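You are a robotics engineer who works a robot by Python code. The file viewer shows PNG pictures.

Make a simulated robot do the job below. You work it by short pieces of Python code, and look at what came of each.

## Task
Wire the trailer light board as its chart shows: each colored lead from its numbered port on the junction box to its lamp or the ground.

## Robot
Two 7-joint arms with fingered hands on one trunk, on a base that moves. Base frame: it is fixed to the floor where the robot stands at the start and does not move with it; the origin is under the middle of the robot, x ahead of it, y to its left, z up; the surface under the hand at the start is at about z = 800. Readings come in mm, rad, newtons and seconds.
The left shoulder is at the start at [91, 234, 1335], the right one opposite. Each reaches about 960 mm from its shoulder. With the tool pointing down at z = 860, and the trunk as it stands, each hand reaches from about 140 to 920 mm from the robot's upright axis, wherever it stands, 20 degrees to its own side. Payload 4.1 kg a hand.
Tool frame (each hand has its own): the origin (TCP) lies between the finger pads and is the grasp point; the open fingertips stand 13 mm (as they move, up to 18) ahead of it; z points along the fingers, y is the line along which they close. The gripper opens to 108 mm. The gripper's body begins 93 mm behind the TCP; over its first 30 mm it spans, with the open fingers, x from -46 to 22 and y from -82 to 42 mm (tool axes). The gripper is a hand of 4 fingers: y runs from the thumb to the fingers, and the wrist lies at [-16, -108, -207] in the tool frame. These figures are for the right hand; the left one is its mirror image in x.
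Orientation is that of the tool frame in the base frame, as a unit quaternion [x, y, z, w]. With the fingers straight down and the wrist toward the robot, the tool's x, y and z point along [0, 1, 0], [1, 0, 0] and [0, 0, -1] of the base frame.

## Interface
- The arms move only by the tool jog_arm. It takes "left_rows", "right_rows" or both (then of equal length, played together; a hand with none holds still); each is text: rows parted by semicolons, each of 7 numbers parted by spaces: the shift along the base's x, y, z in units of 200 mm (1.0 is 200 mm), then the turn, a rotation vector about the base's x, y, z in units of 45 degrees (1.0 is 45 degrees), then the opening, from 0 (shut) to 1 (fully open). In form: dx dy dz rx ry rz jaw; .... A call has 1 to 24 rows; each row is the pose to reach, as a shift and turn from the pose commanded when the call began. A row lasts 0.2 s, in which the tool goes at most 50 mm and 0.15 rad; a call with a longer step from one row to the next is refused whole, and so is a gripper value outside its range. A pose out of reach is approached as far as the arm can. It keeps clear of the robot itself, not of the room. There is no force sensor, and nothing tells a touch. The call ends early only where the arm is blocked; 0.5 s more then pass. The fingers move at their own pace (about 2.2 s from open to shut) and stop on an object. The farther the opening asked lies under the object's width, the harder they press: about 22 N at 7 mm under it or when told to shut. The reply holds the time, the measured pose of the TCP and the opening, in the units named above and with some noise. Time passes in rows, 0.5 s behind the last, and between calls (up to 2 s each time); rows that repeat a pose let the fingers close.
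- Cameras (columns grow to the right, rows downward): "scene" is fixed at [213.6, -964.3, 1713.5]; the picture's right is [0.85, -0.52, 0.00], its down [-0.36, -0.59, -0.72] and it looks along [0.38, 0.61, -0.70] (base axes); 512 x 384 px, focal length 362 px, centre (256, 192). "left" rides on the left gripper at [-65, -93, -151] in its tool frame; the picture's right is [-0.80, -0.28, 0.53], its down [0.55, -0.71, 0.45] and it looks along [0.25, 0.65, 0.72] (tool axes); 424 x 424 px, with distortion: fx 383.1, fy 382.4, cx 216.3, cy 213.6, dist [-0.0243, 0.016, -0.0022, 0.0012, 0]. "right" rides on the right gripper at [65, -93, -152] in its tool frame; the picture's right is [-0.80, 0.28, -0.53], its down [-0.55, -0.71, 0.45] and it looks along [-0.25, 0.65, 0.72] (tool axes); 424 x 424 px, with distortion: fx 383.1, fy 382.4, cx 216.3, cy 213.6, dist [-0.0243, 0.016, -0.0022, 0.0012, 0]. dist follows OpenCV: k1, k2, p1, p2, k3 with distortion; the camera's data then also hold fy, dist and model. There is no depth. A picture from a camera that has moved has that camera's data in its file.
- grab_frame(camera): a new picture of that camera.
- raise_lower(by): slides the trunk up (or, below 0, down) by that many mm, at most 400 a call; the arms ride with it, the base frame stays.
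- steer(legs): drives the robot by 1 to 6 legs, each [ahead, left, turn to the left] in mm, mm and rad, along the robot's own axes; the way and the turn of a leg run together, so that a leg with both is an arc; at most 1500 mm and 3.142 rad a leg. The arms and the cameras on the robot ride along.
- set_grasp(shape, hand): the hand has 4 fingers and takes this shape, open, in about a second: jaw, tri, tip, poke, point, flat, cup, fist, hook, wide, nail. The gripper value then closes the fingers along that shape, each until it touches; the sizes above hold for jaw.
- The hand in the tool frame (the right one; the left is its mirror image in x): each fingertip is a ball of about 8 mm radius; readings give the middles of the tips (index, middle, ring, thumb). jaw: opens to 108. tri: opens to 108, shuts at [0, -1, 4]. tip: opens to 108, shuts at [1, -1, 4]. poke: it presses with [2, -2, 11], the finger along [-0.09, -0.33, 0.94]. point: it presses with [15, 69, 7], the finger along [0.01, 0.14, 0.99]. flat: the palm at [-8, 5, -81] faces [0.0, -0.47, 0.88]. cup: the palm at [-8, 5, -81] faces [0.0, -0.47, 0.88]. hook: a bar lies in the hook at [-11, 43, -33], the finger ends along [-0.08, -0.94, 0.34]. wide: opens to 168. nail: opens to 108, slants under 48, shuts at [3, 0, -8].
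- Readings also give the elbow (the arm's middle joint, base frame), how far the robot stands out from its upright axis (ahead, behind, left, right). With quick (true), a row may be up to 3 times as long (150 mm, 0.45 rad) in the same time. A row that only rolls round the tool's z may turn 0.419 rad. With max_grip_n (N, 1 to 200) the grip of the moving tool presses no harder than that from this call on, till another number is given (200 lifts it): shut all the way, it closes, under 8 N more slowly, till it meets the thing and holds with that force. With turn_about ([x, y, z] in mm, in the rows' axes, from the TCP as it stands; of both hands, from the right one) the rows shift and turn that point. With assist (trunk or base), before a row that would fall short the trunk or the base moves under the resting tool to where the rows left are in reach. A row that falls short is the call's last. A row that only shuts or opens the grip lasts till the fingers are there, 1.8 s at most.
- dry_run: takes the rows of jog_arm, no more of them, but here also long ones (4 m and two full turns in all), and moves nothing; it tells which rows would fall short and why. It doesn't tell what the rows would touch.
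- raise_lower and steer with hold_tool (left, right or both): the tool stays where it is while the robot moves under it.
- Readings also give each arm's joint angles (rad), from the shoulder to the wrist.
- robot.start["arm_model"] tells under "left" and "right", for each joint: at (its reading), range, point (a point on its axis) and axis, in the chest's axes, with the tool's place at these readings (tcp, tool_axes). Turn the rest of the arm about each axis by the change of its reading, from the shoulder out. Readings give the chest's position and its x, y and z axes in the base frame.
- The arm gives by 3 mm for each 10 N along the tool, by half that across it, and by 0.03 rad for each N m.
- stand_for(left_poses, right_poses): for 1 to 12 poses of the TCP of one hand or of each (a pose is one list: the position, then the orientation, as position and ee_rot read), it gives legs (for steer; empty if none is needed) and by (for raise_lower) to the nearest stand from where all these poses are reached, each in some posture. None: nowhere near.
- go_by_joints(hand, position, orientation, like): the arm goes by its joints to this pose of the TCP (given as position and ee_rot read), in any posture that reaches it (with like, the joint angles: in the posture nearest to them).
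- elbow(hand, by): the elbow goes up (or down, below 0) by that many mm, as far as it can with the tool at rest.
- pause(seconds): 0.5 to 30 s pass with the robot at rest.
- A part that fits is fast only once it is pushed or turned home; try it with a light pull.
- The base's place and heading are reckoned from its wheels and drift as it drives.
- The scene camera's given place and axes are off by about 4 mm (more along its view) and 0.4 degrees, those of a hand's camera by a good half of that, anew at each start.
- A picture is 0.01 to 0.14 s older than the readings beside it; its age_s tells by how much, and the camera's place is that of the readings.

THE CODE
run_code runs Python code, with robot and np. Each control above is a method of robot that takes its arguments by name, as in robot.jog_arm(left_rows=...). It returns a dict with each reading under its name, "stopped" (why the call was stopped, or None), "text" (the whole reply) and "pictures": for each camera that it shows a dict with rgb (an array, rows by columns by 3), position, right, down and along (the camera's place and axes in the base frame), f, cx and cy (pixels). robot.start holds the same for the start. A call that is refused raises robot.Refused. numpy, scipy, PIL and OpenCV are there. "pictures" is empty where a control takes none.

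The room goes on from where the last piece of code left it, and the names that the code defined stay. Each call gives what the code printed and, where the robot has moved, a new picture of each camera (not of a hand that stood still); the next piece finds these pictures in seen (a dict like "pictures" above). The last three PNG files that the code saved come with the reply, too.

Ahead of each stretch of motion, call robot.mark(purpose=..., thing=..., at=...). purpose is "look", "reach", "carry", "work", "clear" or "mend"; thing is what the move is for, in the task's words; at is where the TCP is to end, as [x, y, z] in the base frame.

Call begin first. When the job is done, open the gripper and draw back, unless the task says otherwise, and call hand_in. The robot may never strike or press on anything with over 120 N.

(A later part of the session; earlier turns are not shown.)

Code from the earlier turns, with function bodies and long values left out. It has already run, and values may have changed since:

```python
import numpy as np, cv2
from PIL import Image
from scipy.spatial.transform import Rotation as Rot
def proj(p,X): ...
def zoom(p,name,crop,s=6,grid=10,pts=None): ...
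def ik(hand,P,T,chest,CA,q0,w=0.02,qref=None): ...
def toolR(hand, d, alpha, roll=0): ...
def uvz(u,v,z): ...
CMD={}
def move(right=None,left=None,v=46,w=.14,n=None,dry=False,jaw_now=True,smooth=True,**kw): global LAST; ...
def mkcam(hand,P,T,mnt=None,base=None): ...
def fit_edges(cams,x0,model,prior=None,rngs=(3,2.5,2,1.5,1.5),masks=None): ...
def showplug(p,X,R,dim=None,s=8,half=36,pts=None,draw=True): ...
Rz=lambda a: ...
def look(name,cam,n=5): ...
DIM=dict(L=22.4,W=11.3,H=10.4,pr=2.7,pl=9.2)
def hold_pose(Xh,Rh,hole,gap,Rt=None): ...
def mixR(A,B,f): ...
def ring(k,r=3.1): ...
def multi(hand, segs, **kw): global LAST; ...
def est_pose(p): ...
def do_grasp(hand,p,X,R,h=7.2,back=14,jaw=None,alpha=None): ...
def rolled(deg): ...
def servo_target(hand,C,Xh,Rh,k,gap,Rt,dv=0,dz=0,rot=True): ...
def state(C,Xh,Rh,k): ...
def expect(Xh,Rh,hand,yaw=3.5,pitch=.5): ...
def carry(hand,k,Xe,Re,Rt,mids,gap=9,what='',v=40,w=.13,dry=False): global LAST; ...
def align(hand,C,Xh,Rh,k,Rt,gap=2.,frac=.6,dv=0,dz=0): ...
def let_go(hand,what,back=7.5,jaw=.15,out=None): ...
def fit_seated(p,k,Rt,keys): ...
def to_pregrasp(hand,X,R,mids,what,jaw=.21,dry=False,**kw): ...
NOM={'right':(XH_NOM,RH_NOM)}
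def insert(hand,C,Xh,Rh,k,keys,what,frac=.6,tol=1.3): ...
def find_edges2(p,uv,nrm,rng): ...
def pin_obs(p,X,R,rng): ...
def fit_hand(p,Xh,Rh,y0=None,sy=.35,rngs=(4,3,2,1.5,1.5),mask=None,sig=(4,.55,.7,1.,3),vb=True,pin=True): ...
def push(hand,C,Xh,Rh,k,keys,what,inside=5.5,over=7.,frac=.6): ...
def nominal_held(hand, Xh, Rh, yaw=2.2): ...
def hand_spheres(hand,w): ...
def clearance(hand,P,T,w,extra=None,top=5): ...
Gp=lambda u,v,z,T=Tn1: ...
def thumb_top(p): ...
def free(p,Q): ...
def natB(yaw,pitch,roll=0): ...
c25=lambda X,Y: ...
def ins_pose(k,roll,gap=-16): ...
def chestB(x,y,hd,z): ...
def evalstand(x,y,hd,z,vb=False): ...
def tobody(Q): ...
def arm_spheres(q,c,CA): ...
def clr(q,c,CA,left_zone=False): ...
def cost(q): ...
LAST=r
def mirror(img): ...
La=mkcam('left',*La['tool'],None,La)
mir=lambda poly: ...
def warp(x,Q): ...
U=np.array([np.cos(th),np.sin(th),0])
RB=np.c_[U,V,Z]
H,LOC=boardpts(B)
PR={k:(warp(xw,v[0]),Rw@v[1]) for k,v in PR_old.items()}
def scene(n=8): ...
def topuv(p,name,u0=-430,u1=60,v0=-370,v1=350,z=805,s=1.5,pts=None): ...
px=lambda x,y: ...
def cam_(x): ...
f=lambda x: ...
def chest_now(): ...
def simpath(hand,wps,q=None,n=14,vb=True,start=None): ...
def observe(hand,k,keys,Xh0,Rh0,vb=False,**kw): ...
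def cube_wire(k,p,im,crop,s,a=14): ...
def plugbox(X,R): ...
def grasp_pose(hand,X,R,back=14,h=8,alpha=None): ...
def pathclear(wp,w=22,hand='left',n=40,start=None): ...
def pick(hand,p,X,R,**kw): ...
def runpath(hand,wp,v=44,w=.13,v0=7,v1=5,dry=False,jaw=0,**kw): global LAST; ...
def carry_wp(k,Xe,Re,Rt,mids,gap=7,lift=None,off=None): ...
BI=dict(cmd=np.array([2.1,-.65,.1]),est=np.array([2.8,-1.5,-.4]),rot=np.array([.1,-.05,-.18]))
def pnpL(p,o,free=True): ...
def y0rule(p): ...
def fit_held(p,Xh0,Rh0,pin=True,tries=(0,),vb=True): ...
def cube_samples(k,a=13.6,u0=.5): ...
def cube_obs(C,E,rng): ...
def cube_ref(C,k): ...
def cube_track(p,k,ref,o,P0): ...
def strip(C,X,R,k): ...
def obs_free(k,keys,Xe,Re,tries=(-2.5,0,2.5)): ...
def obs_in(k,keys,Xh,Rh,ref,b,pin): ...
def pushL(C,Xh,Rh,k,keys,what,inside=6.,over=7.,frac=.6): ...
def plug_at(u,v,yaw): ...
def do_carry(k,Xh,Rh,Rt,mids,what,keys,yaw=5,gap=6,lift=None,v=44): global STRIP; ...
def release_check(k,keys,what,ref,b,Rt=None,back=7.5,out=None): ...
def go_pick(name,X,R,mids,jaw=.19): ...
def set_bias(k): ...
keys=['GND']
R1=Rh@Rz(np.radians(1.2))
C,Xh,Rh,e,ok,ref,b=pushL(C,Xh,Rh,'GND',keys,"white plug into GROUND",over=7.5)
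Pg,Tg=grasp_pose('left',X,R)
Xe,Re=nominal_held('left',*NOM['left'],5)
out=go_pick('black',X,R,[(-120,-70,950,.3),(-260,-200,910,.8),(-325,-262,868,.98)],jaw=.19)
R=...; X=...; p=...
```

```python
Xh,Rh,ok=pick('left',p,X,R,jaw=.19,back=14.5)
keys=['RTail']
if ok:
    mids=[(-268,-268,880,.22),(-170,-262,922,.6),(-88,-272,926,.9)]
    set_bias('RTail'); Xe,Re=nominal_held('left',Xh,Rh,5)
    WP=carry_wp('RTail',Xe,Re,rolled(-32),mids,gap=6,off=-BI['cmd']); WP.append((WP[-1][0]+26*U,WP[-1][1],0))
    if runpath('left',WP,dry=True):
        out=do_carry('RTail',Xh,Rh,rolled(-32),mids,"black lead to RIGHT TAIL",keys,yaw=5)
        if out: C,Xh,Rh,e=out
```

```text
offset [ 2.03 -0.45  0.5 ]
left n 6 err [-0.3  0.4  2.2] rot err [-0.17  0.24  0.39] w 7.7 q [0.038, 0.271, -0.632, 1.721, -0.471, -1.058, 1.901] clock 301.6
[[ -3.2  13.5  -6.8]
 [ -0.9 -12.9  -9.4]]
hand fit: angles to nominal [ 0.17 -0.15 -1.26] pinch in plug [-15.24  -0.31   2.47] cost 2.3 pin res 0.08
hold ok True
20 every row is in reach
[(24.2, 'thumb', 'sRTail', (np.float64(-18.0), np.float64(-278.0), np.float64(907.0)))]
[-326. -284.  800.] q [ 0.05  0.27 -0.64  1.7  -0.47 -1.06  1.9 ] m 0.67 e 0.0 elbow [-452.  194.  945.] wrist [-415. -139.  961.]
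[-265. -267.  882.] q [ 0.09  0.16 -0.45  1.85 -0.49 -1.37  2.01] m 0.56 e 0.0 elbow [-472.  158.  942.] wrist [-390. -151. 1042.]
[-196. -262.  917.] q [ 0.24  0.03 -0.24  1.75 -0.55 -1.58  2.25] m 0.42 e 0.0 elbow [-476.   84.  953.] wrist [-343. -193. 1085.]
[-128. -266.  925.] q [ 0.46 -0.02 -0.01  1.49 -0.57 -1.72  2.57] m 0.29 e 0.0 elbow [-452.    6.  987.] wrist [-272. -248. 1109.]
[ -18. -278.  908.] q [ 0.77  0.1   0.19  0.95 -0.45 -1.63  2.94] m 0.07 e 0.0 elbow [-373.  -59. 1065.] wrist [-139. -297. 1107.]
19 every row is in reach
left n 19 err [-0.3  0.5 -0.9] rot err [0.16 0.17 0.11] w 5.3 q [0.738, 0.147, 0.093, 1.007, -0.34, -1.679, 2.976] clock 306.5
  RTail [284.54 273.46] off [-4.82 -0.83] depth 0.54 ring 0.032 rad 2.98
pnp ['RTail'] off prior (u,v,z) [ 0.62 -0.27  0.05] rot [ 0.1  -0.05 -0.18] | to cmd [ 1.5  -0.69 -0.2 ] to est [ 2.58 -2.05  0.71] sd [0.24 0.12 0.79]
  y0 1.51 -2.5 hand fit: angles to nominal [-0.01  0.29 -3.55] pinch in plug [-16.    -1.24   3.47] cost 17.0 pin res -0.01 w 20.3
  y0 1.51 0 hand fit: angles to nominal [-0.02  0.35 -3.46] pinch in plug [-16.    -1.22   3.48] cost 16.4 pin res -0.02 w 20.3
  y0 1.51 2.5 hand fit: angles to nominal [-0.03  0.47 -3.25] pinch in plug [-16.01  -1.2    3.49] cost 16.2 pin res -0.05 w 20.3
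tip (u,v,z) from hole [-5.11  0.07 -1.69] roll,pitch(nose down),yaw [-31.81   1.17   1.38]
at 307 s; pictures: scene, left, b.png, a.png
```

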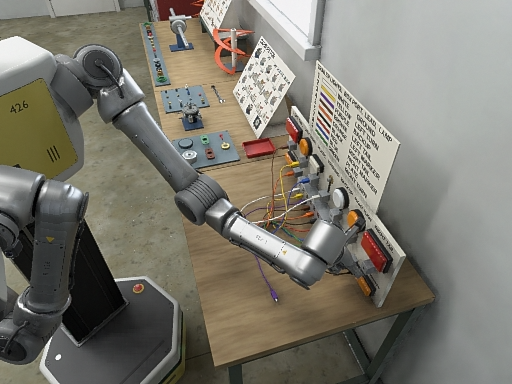

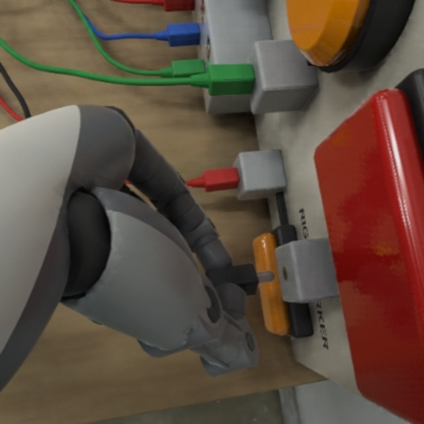

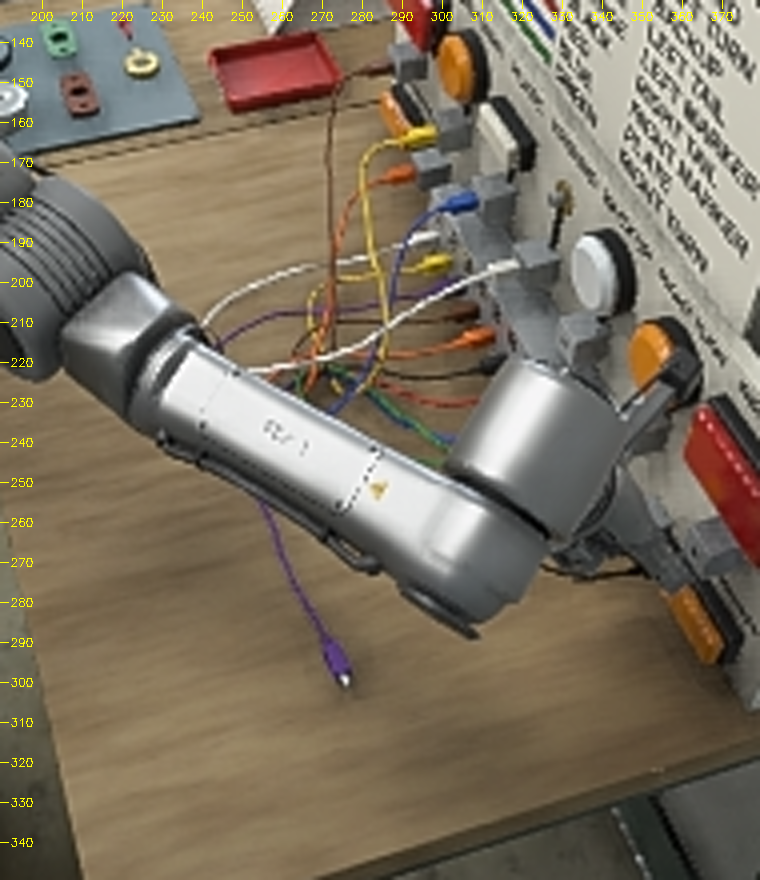

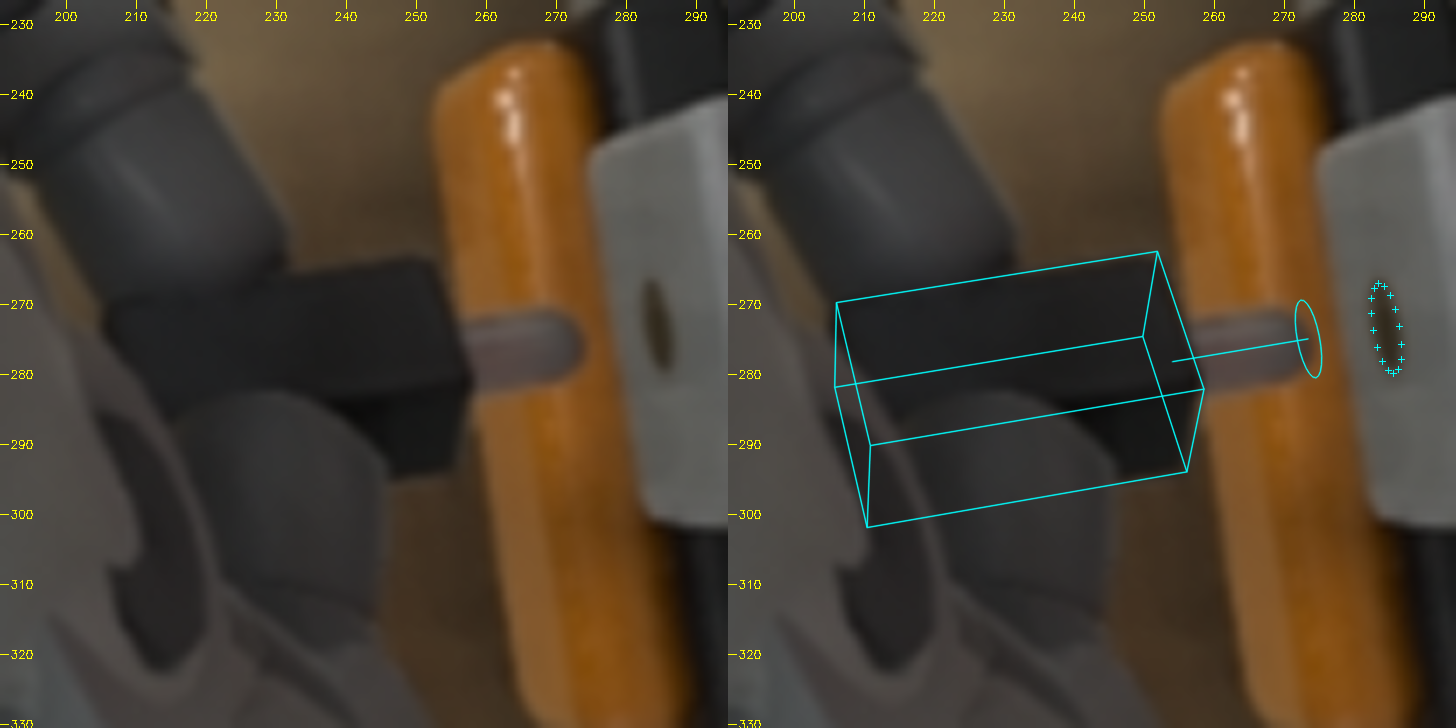

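```python
rayd=(H['RTail']-C['position']); rayd/=np.linalg.norm(rayd); print(RB.T@rayd)
ims=[]
for k,ro in (('RTurn',-17),('RM',-15)):
    model_=lambda x:(H[k]-.3*U-x[0]*rayd+x[1]*U,rolled(ro+x[2]),DIM)
    x,D,s=fit_edges([C],[0,0,0],model_,prior=lambda x:np.array([x[0]/5,x[1]/.4,x[2]/2]),rngs=(3,2,1.5))
    print(k,'camera is farther along the ray by',x,np.sqrt(np.diag(np.linalg.inv(s.jac.T@s.jac))))
    ims.append(showplug(C,*model_(x)[:2],None,7,45))
Image.fromarray(np.hstack(ims)).save('a.png')
P,T=align('left',C,Xh,Rh,'RTail',None,gap=0,frac=.6)
r=move(left=[(P-1.2*U,T,0),(P+6*U,T,0),(P+21*U,T,0)],v=3.6,dry=True)
```

```text
[ 0.29  0.   -0.96]
RTurn camera is farther along the ray by [1.65 0.24 5.53] [0.08 0.07 0.65]
RM camera is farther along the ray by [ 0.72 -0.38  3.01] [0.18 0.09 0.83]
9 rows: every row is in reach
left fingertips at the last pose, as now bent (base frame): [[716.0, -663.0, 910.0], [678.0, -646.0, 952.0], [658.0, -646.0, 951.0], [711.0, -681.0, 923.0]]
at 307 s; pictures: scene, a.png
```

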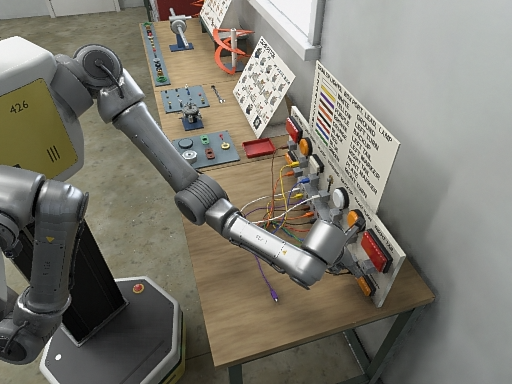

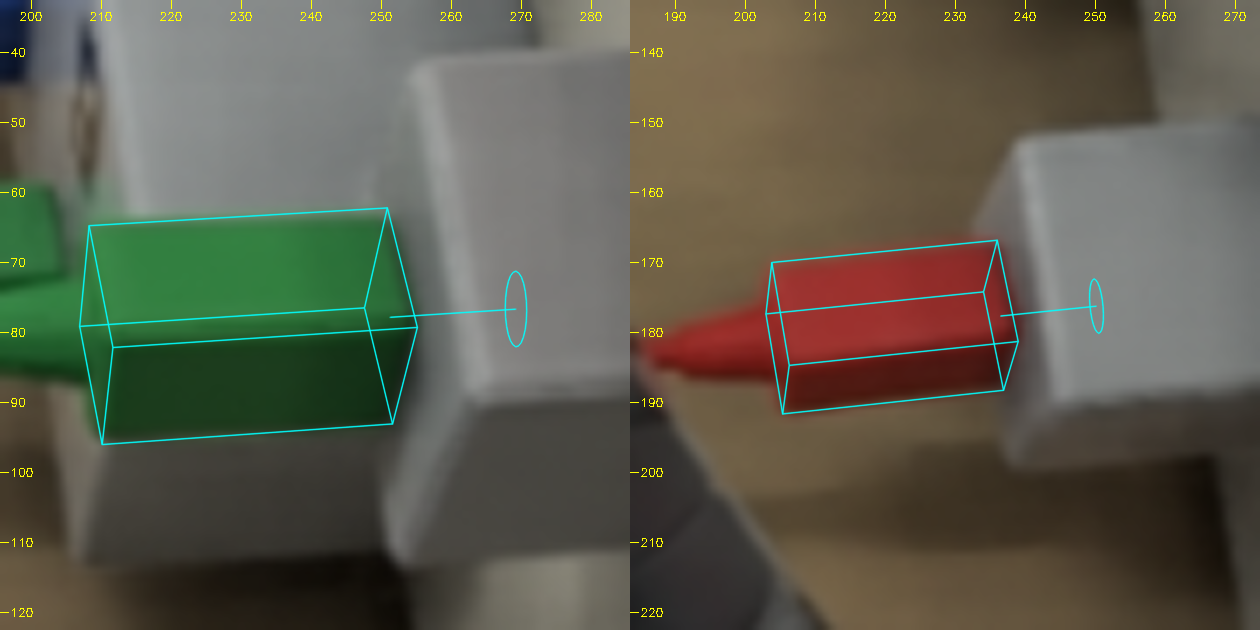

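```python
Xh=Xh+C['tool2'][1].T@(.25*rayd)
C,Xh,Rh,e,ok,ref,b=pushL(C,Xh,Rh,'RTail',keys,"black plug into RIGHT TAIL",over=7.5); print(ok)
```

```text
tip (u,v,z) from hole [-5.03  0.07 -1.93] roll,pitch(nose down),yaw [-31.81   1.17   1.38]
left n 5 err [-1.4  0.3 -0. ] rot err [ 0.29 -0.    0.19] w 5.3 q [0.747, 0.161, 0.089, 0.983, -0.339, -1.656, 2.965] clock 308.0
cube track [] off prior [-1.31  0.7  -0.2 ] cost 4.5 w 39.9
  y0 1.86 0 hand fit: angles to nominal [-0.11  0.69 -2.83] pinch in plug [-15.51  -1.51   3.95] cost 11.8 pin res -0.44 w 19.7
tip (u,v,z) from hole [3.13 0.51 0.41] roll,pitch(nose down),yaw [-31.61   0.76   0.86]
left n 4 err [-6.6  3.  -1.1] rot err [0.4  0.1  0.19] w 5.6 q [0.761, 0.173, 0.091, 0.948, -0.33, -1.639, 2.965]
cube track [] off prior [-0.14 -0.15  0.48] cost 10.3 w 41.4
  y0 2.18 0 hand fit: angles to nominal [-0.15  1.28 -3.98] pinch in plug [-15.08  -1.93   3.72] cost 11.2 pin res 0.32 w 18.3
tip (u,v,z) from hole [ 9.55  0.33 -0.02] roll,pitch(nose down),yaw [-31.61   0.79  -0.45]
True
at 309 s; pictures: scene, left, a.png
```

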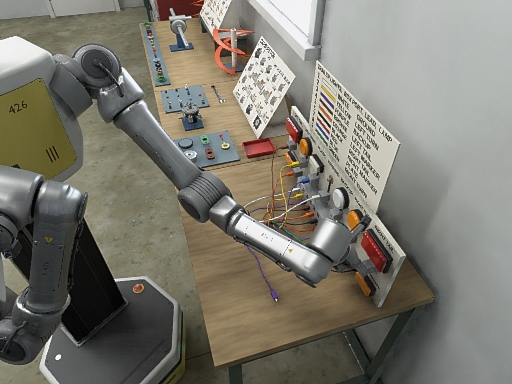

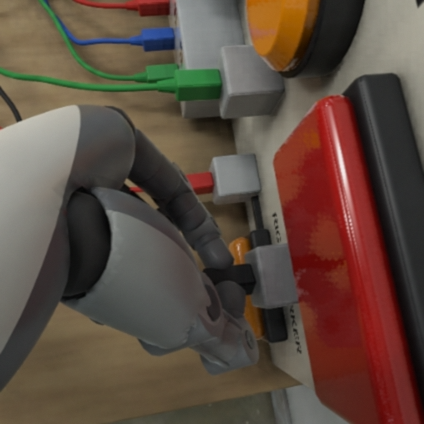

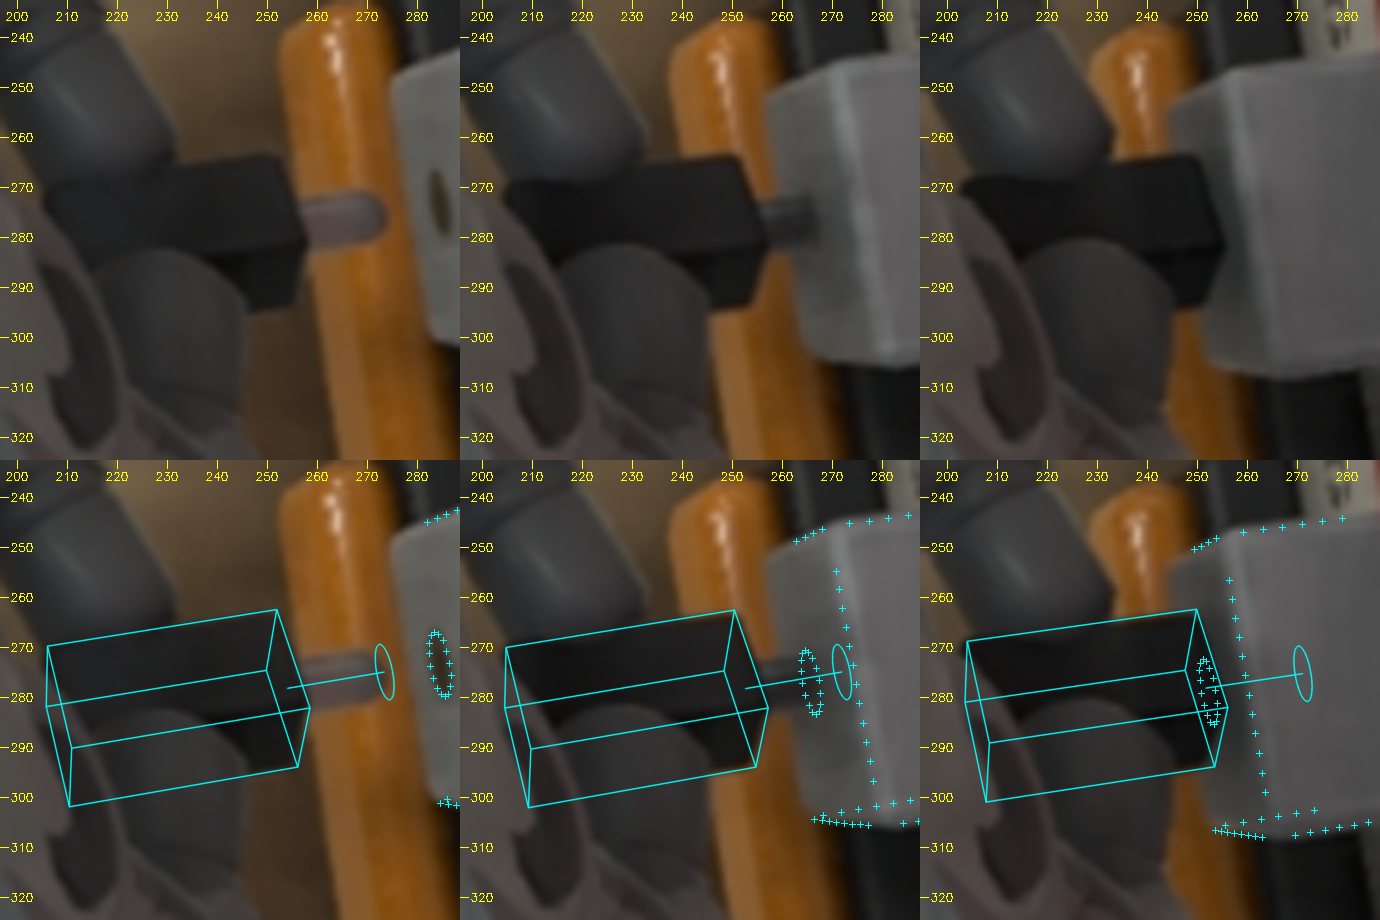

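```python
Rt=rolled(-32); outv=28*Rt[:,2]-16*U
P,T,_=CMD['left']; print(RB.T@outv,clearance('left',P-7.5*U+outv,T,17,top=3))
release_check('RTail',keys,"black plug in RIGHT TAIL",ref,b,Rt=Rt,back=7.5,out=outv)
DY=3
out=go_pick('purple',*PR['purple'],[(-115,-252,938,.38),(-200,-232,890,.88)],jaw=.19)
if out: p,X,R=out
S=scene(12); topuv(S,'c.png',-400,40,-350,300,z=805.7,s=1.5)
```

```text
[-16.    14.84  23.75] [(29.7, 'thumb', 'tail-1'), (31.2, 'index', 'sRTail'), (32.7, 'thumb', 'sRTail')]
left n 6 err [-0.7  1.1 -1. ] rot err [ 0.43 -0.04  0.11] w 16.6 q [0.705, 0.147, 0.106, 1.136, -0.368, -1.752, 2.911] clock 311.6
cube track [] off prior [-0.11  0.28 -1.27] cost 10.5 w 39.8
[(29.5, 'thumb', 'tail-1', (np.float64(-19.0), np.float64(-263.0), np.float64(933.0))), (37.4, 'thumb', 'tail-1', (np.float64(-26.0), np.float64(-262.0), np.float64(934.0)))]
[ -19. -263.  933.] q [ 0.71  0.15  0.1   1.12 -0.37 -1.74  2.92] m 0.08 e 0.0 elbow [-363.  -38. 1052.] wrist [-144. -280. 1131.]
[-105. -254.  938.] q [ 0.44  0.14 -0.14  1.56 -0.42 -1.75  2.54] m 0.25 e 0.0 elbow [-405.   41.  987.] wrist [-255. -230. 1117.]
[-163. -241.  921.] q [ 0.23  0.27 -0.35  1.81 -0.39 -1.6   2.23] m 0.41 e 0.0 elbow [-405.  131.  963.] wrist [-313. -168. 1086.]
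[-230. -226.  831.] q [ 0.05  0.42 -0.58  1.8  -0.41 -1.23  2.07] m 0.72 e 0.0 elbow [-401.  222.  964.] wrist [-354. -109.  991.]
14 rows: every row is in reach
left fingertips at the last pose, as now bent (base frame): [[516.0, -560.0, 838.0], [502.0, -523.0, 868.0], [501.0, -503.0, 865.0], [484.0, -553.0, 839.0]]
left n 14 err [-0.9  0.5  0.2] rot err [0.01 0.01 0.3 ] w 19.6 q [0.045, 0.407, -0.56, 1.805, -0.417, -1.229, 2.054]
plug moved [-0.42 -0.66  0.  ] yaw -100.35050443451837 uv [-213.36 -235.66  805.7 ]
at 315 s; pictures: scene, left, b.png, a.png, c.png
```

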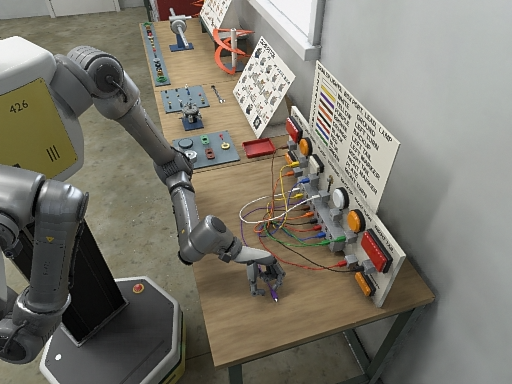

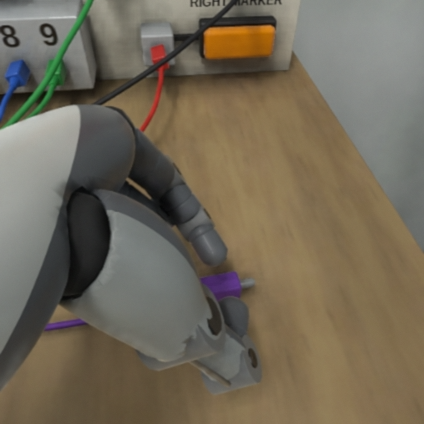

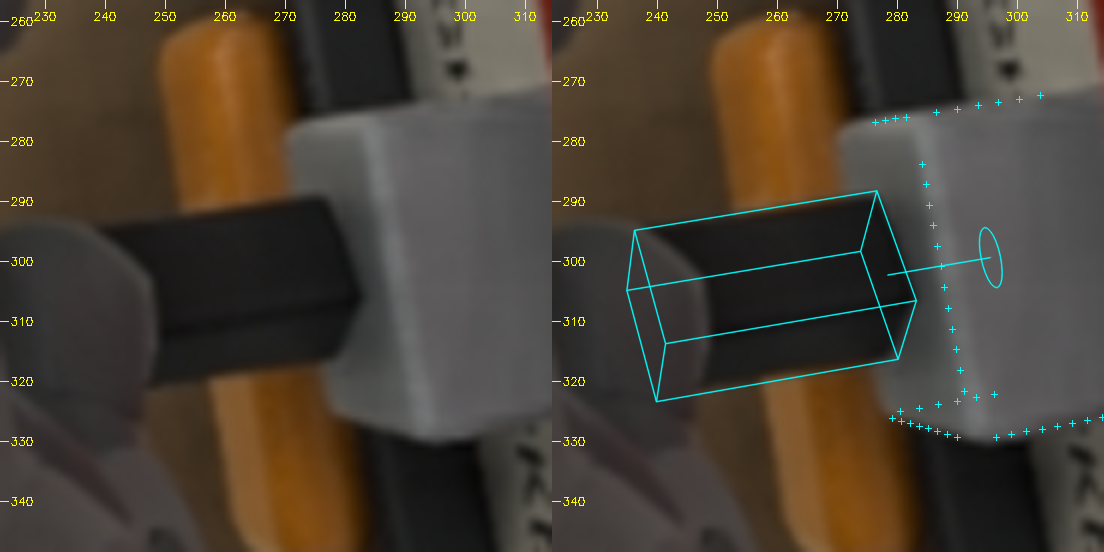

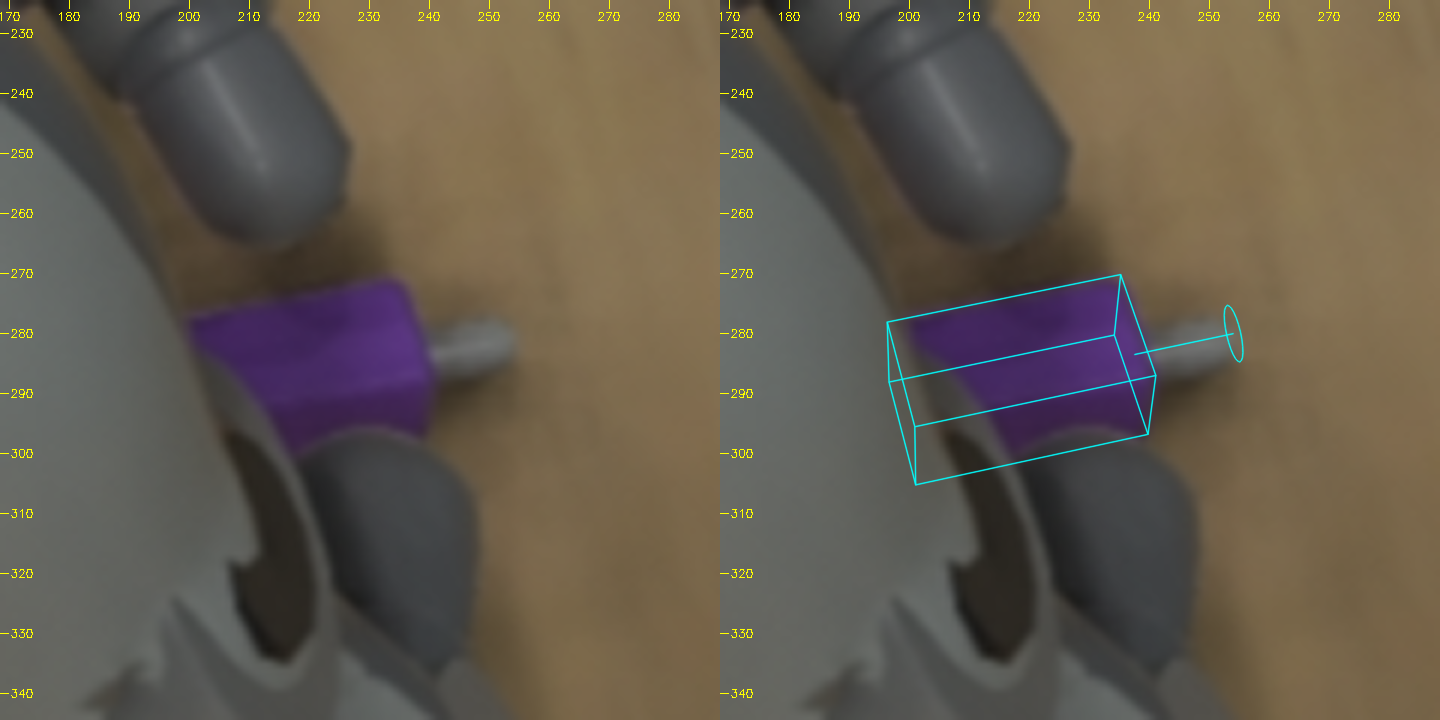

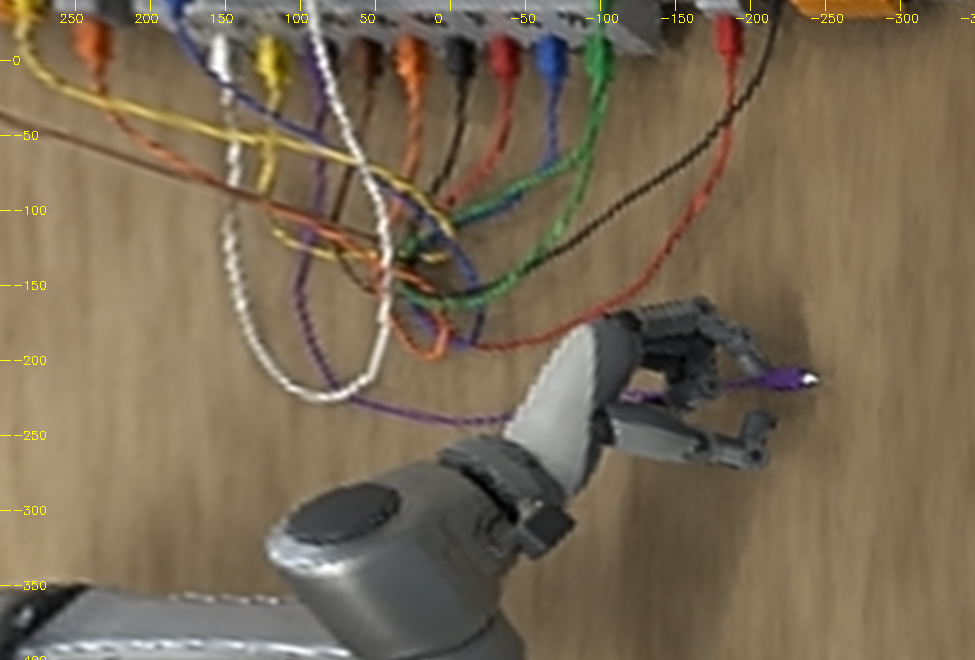

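```python
Xh,Rh,ok=pick('left',p,X,R,jaw=.19,back=14.5)
keys=['BK']
if ok:
    out=do_carry('BK',Xh,Rh,rolled(-15),[(-205,-180,885,.25),(-162,-110,932,.6),(-92,-85,936,.9)],"purple lead to BACKUP",keys,yaw=4.5)
    if out: C,Xh,Rh,e=out
```

```text
offset [ 0.87 -0.45 -0.73]
left n 5 err [-0.2  0.5  2.3] rot err [-0.21 -0.15  0.09] w 9.0 q [0.047, 0.401, -0.55, 1.696, -0.445, -1.145, 2.112] clock 316.6
[[ -2.5  11.   -6.3]
 [ -0.5 -12.8  -9.3]]
hand fit: angles to nominal [ 0.23 -0.03 -2.87] pinch in plug [-14.67  -0.09   2.45] cost 2.9 pin res 0.12
hold ok True
[(24.1, 'thumb', 'sBK', (np.float64(-17.0), np.float64(-84.0), np.float64(907.0)))]
[-213. -224.  799.] q [ 0.06  0.4  -0.55  1.68 -0.43 -1.14  2.11] m 0.80 e 0.0 elbow [-408.  218.  960.] wrist [-341. -110.  960.]
[-206. -184.  881.] q [ 0.05  0.3  -0.44  1.9  -0.5  -1.53  2.15] m 0.47 e 0.0 elbow [-436.  201.  949.] wrist [-359. -111. 1043.]
[-178. -123.  926.] q [ 0.08  0.2  -0.28  1.98 -0.58 -1.82  2.26] m 0.19 e 0.0 elbow [-454.  171.  944.] wrist [-341. -107. 1093.]
[-125.  -95.  935.] q [ 0.23  0.15 -0.08  1.82 -0.6  -1.98  2.43] m 0.03 e 0.0 elbow [-436.  113.  955.] wrist [-274. -134. 1112.]
[-17. -84. 907.] q [ 0.44  0.22  0.13  1.39 -0.51 -1.9   2.66] m 0.10 e 0.0 elbow [-374.   60.  993.] wrist [-140. -159. 1091.]
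17 every row is in reach
left n 17 err [0.2 0.6 0.4] rot err [0.08 0.13 0.13] w 7.0 q [0.435, 0.204, 0.161, 1.408, -0.536, -1.904, 2.634] clock 320.5
  BK [282.12 274.7 ] off [-5.12  0.28] depth 0.59 ring 0.032 rad 2.48
pnp ['BK'] off prior (u,v,z) [0.62 0.2  0.09] rot [ 0.1  -0.05 -0.18] | to cmd [ 2.65 -0.22  0.19] to est [ 2.62 -1.96  0.1 ] sd [0.31 0.18 0.77]
  y0 1.48 -2.5 hand fit: angles to nominal [-0.6   0.66 -8.97] pinch in plug [-15.89  -1.66   2.37] cost 10.8 pin res -0.98 w 22.6
  y0 1.48 0 hand fit: angles to nominal [-0.61  0.72 -8.8 ] pinch in plug [-15.9   -1.64   2.39] cost 11.3 pin res -1.02 w 22.6
  y0 1.48 2.5 hand fit: angles to nominal [-0.62  0.73 -8.65] pinch in plug [-15.89  -1.62   2.39] cost 12.6 pin res -1.10 w 22.7
tip (u,v,z) from hole [-3.97 -0.93  0.45] roll,pitch(nose down),yaw [-15.42  -0.81  -4.43]
at 320 s; pictures: scene, left, b.png, a.png
```

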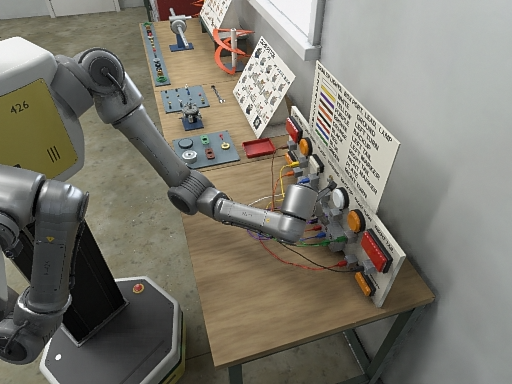

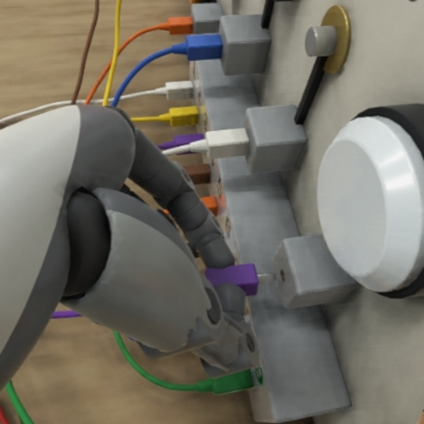

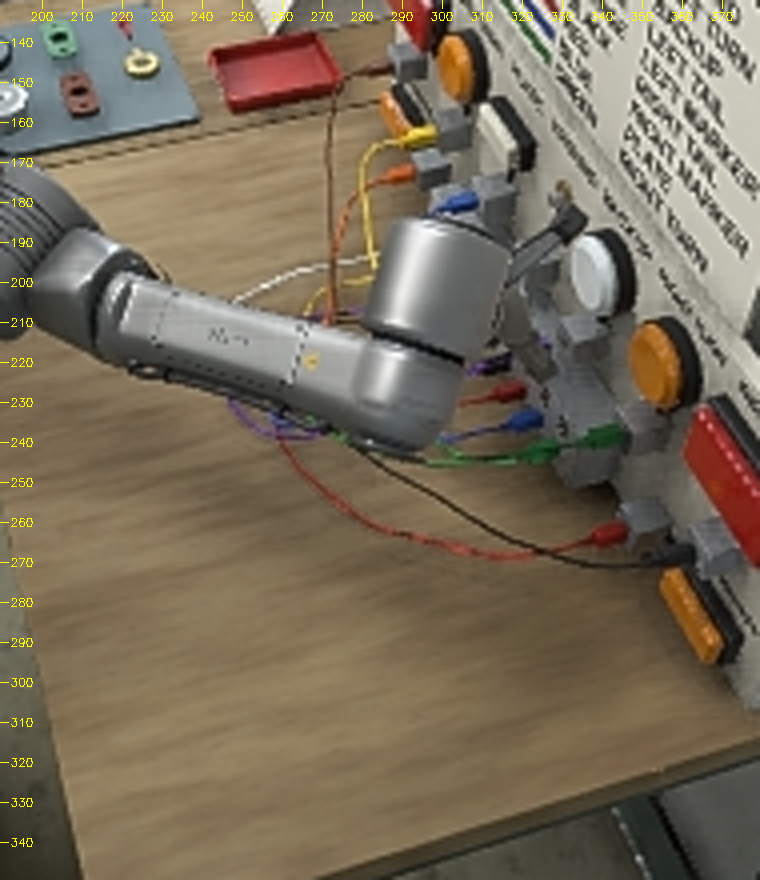

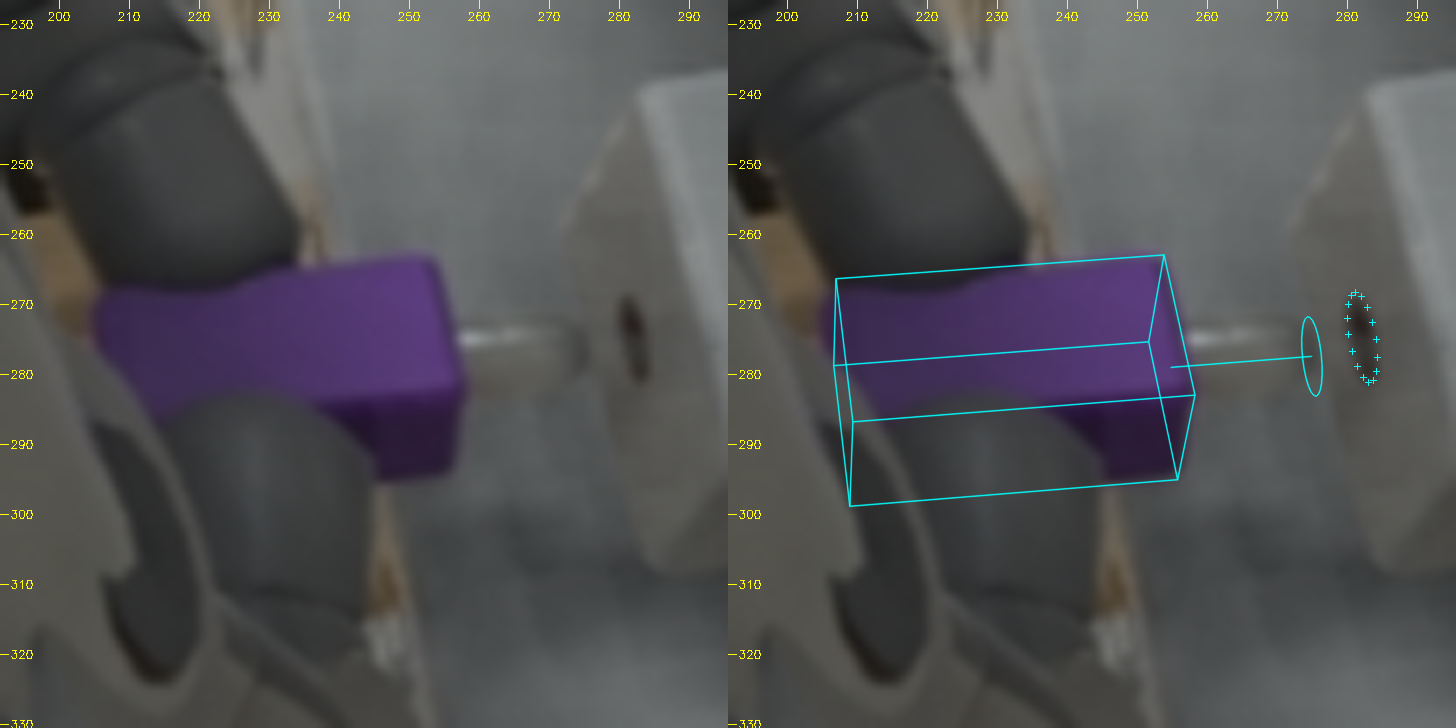

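```python
R1=Rh@Rz(np.radians(.8)); Xh=Xh-3*Rh[:,0]+3*R1[:,0]; Rh=R1
C,Xh,Rh,e,ok,ref,b=pushL(C,Xh,Rh,'BK',keys,"purple plug into BACKUP",over=7.5); print(ok)
```

```text
tip (u,v,z) from hole [-3.95 -0.75  0.4 ] roll,pitch(nose down),yaw [-15.43  -0.6   -3.66]
left n 4 err [-1.7  0.3  0.1] rot err [ 0.03 -0.15 -0.13] w 7.1 q [0.463, 0.211, 0.176, 1.354, -0.534, -1.899, 2.662] clock 321.8
cube track [] off prior [-0.53  0.25  0.56] cost 4.3 w 35.5
  y0 1.22 0 hand fit: angles to nominal [-1.14  0.51 -5.77] pinch in plug [-14.89  -1.12   2.78] cost 6.3 pin res 0.36 w 20.7
tip (u,v,z) from hole [ 2.84 -0.15 -0.48] roll,pitch(nose down),yaw [-15.98  -0.11   0.64]
left n 4 err [-5.1  2.5 -0.1] rot err [ 0.21 -0.03  0.03] w 7.3 q [0.483, 0.206, 0.211, 1.321, -0.555, -1.876, 2.642]
cube track [] off prior [ 0.2  -0.61  0.47] cost 5.6 w 35.8
  y0 1.86 0 hand fit: angles to nominal [-1.69  0.75 -6.1 ] pinch in plug [-13.69  -1.74   3.05] cost 6.0 pin res -0.55 w 17.6
tip (u,v,z) from hole [ 9.    0.19 -0.68] roll,pitch(nose down),yaw [-16.38   0.17   0.43]
True
at 323 s; pictures: scene, left, a.png
```

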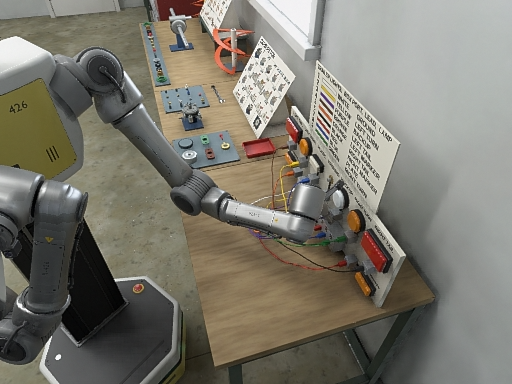

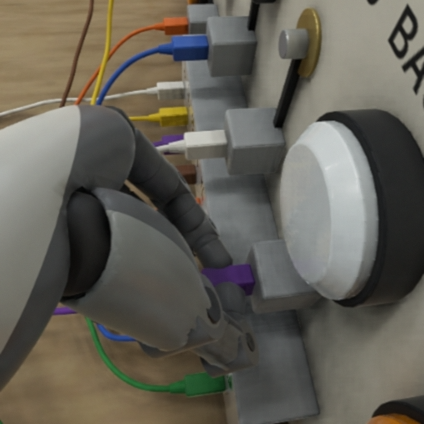

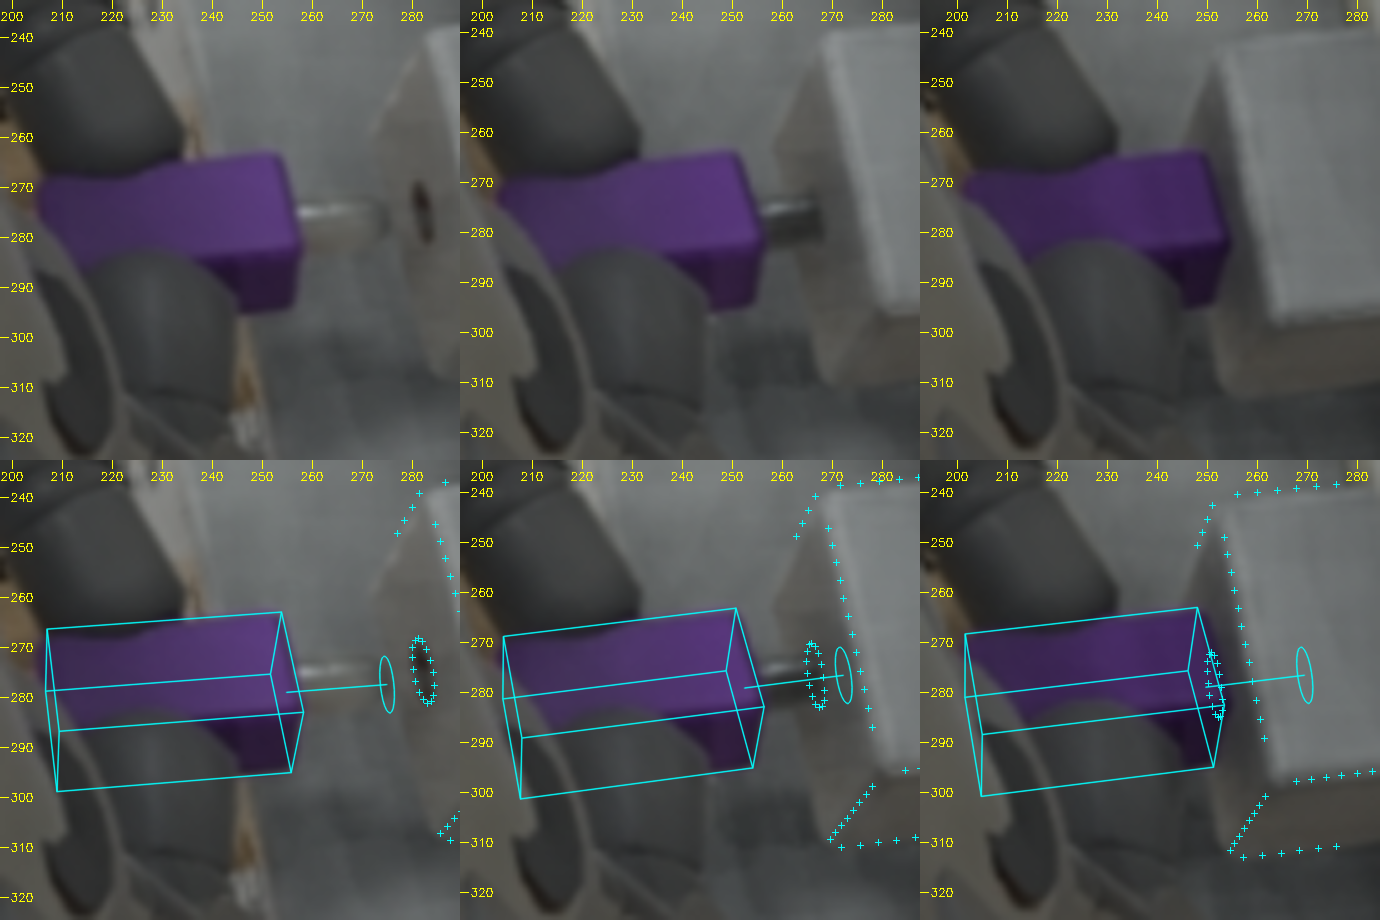

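```python
Rt=rolled(-16); outv=29*Rt[:,2]-16*U
release_check('BK',keys,"purple plug in BACKUP",ref,b,Rt=Rt,back=7.5,out=outv)
P0_,T0_,_=CMD['left']
allp=np.array([H[k]-11*U for k in H])
handpoly=np.array([(0,125),(75,100),(125,105),(190,170),(230,245),(262,340),(262,400),(200,400),(130,350),(60,300),(0,392)],np.float32)
res=[]
c,CA=chest_now()
for yaw in (-30,-50,-70,-90):
  for ro in (-30,-15,0):
    for al in (20,35,50):
      for u in (-200,-280):
        for v in (-200,-100,0):
          for z in (960,1040,1120):
            T=toolR('left',Rz(np.radians(yaw))@U,al,ro); P=uvz(u,v,z); cam=mkcam('left',P,T,None,La)
            dep=(allp-cam['position'])@cam['along']
            if dep.min()<30: continue
            uv=proj(cam,allp); ins=((uv>8)&(uv<416)).all(1)&np.array([cv2.pointPolygonTest(handpoly,(float(a),float(b)),True)<-6 for a,b in uv])
            res.append((int(ins.sum()),-Rot.from_matrix(T@T0_.T).magnitude(),yaw,ro,al,u,v,z))
res.sort(reverse=True)
for r_ in res[:12]:
    n,m,yaw,ro,al,u,v,z=r_; T=toolR('left',Rz(np.radians(yaw))@U,al,ro); q,e_,er,mg=ik('left',uvz(u,v,z),T,c,CA,np.array(LAST['left_joint angles']))
    print(r_,round(e_,1),round(mg,2))
```

```text
left n 6 err [ 0.  -0.2  0.7] rot err [ 0.1  -0.13  0.01] w 16.5 q [0.461, 0.187, 0.213, 1.454, -0.592, -1.96, 2.58] clock 324.9
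cube track [] off prior [-0.06 -0.38 -0.26] cost 7.1 w 36.6
(17, -0.7047125932435723, -30, 0, 35, -200, -200, 960) 0.0 0.21
(17, -0.7047125932435723, -30, 0, 35, -280, -200, 1040) 0.0 0.04
(17, -0.7718701906352333, -30, 0, 20, -200, -200, 1040) 0.0 0.06
(17, -0.7718701906352333, -30, 0, 20, -200, -200, 960) 0.0 0.12
(17, -1.0362721667228665, -50, 0, 35, -280, -100, 960) 0.0 0.3
(16, -0.7047125932435723, -30, 0, 35, -280, -200, 960) 0.0 0.13
(16, -0.7272236364395434, -30, 0, 50, -280, -200, 960) 0.0 0.2
(16, -0.7718701906352333, -30, 0, 20, -280, -200, 1120) 25.6 0.0
(16, -0.7718701906352333, -30, 0, 20, -280, -200, 1040) 6.9 0.0
(16, -0.8347736375960861, -30, -15, 35, -280, -200, 960) 0.0 0.12
(15, -0.7047125932435723, -30, 0, 35, -200, -100, 960) 0.0 0.24
(15, -0.7047125932435723, -30, 0, 35, -280, -100, 1120) 0.0 0.01
at 325 s; pictures: scene, left, b.png
```

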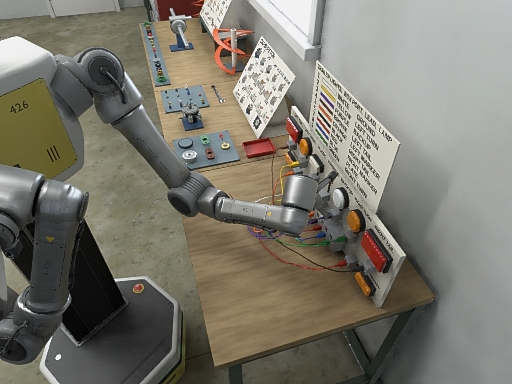

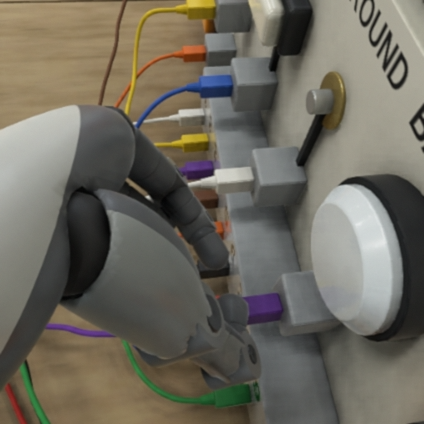

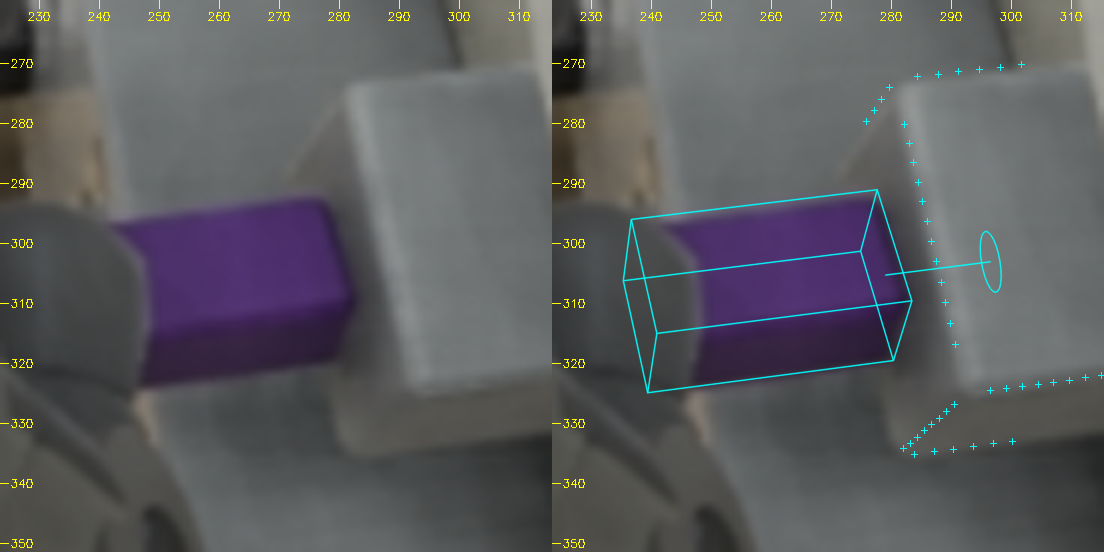

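```python
Tf=toolR('left',Rz(np.radians(-30))@U,35,0); Pf=uvz(-215,-190,968)
wp=[(uvz(-95,-110,955),mixR(T0_,Tf,.35),.45),(Pf,Tf,1.0)]
print(pathclear(wp,w=60)); r=move(left=wp,v=32,dry=True)
if 'every row is in reach' in r['text']:
    robot.mark(purpose="clear",thing="trailer light board",at=Pf.round().tolist())
    move(left=wp,v=32)
    Lz=look('Lz','left',12); S=scene(16)
    Image.fromarray(cv2.resize(Lz['rgb'],None,fx=2.6,fy=2.6,interpolation=cv2.INTER_CUBIC)).save('a.png')
    zoom(S,'b.png',(225,55,415,310),4,0)
```

```text
[(25.9, 'thumb', 'backup', (np.float64(-20.0), np.float64(-76.0), np.float64(934.0))), (32.1, 'thumb', 'backup', (np.float64(-25.0), np.float64(-78.0), np.float64(936.0))), (38.2, 'thumb', 'backup', (np.float64(-31.0), np.float64(-81.0), np.float64(938.0))), (44.5, 'thumb', 'backup', (np.float64(-36.0), np.float64(-83.0), np.float64(940.0)))]
9 rows: every row is in reach
left fingertips at the last pose, as now bent (base frame): [[535.0, -517.0, 977.0], [496.0, -506.0, 1006.0], [480.0, -495.0, 1002.0], [509.0, -539.0, 977.0]]
left n 9 err [-0.2  0.4  1.6] rot err [-0.16 -0.19  0.23] w 62.1 q [0.298, -0.017, -0.267, 1.772, -0.887, -2.004, 2.169]
at 349 s; pictures: scene, left, a.png, b.png
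```

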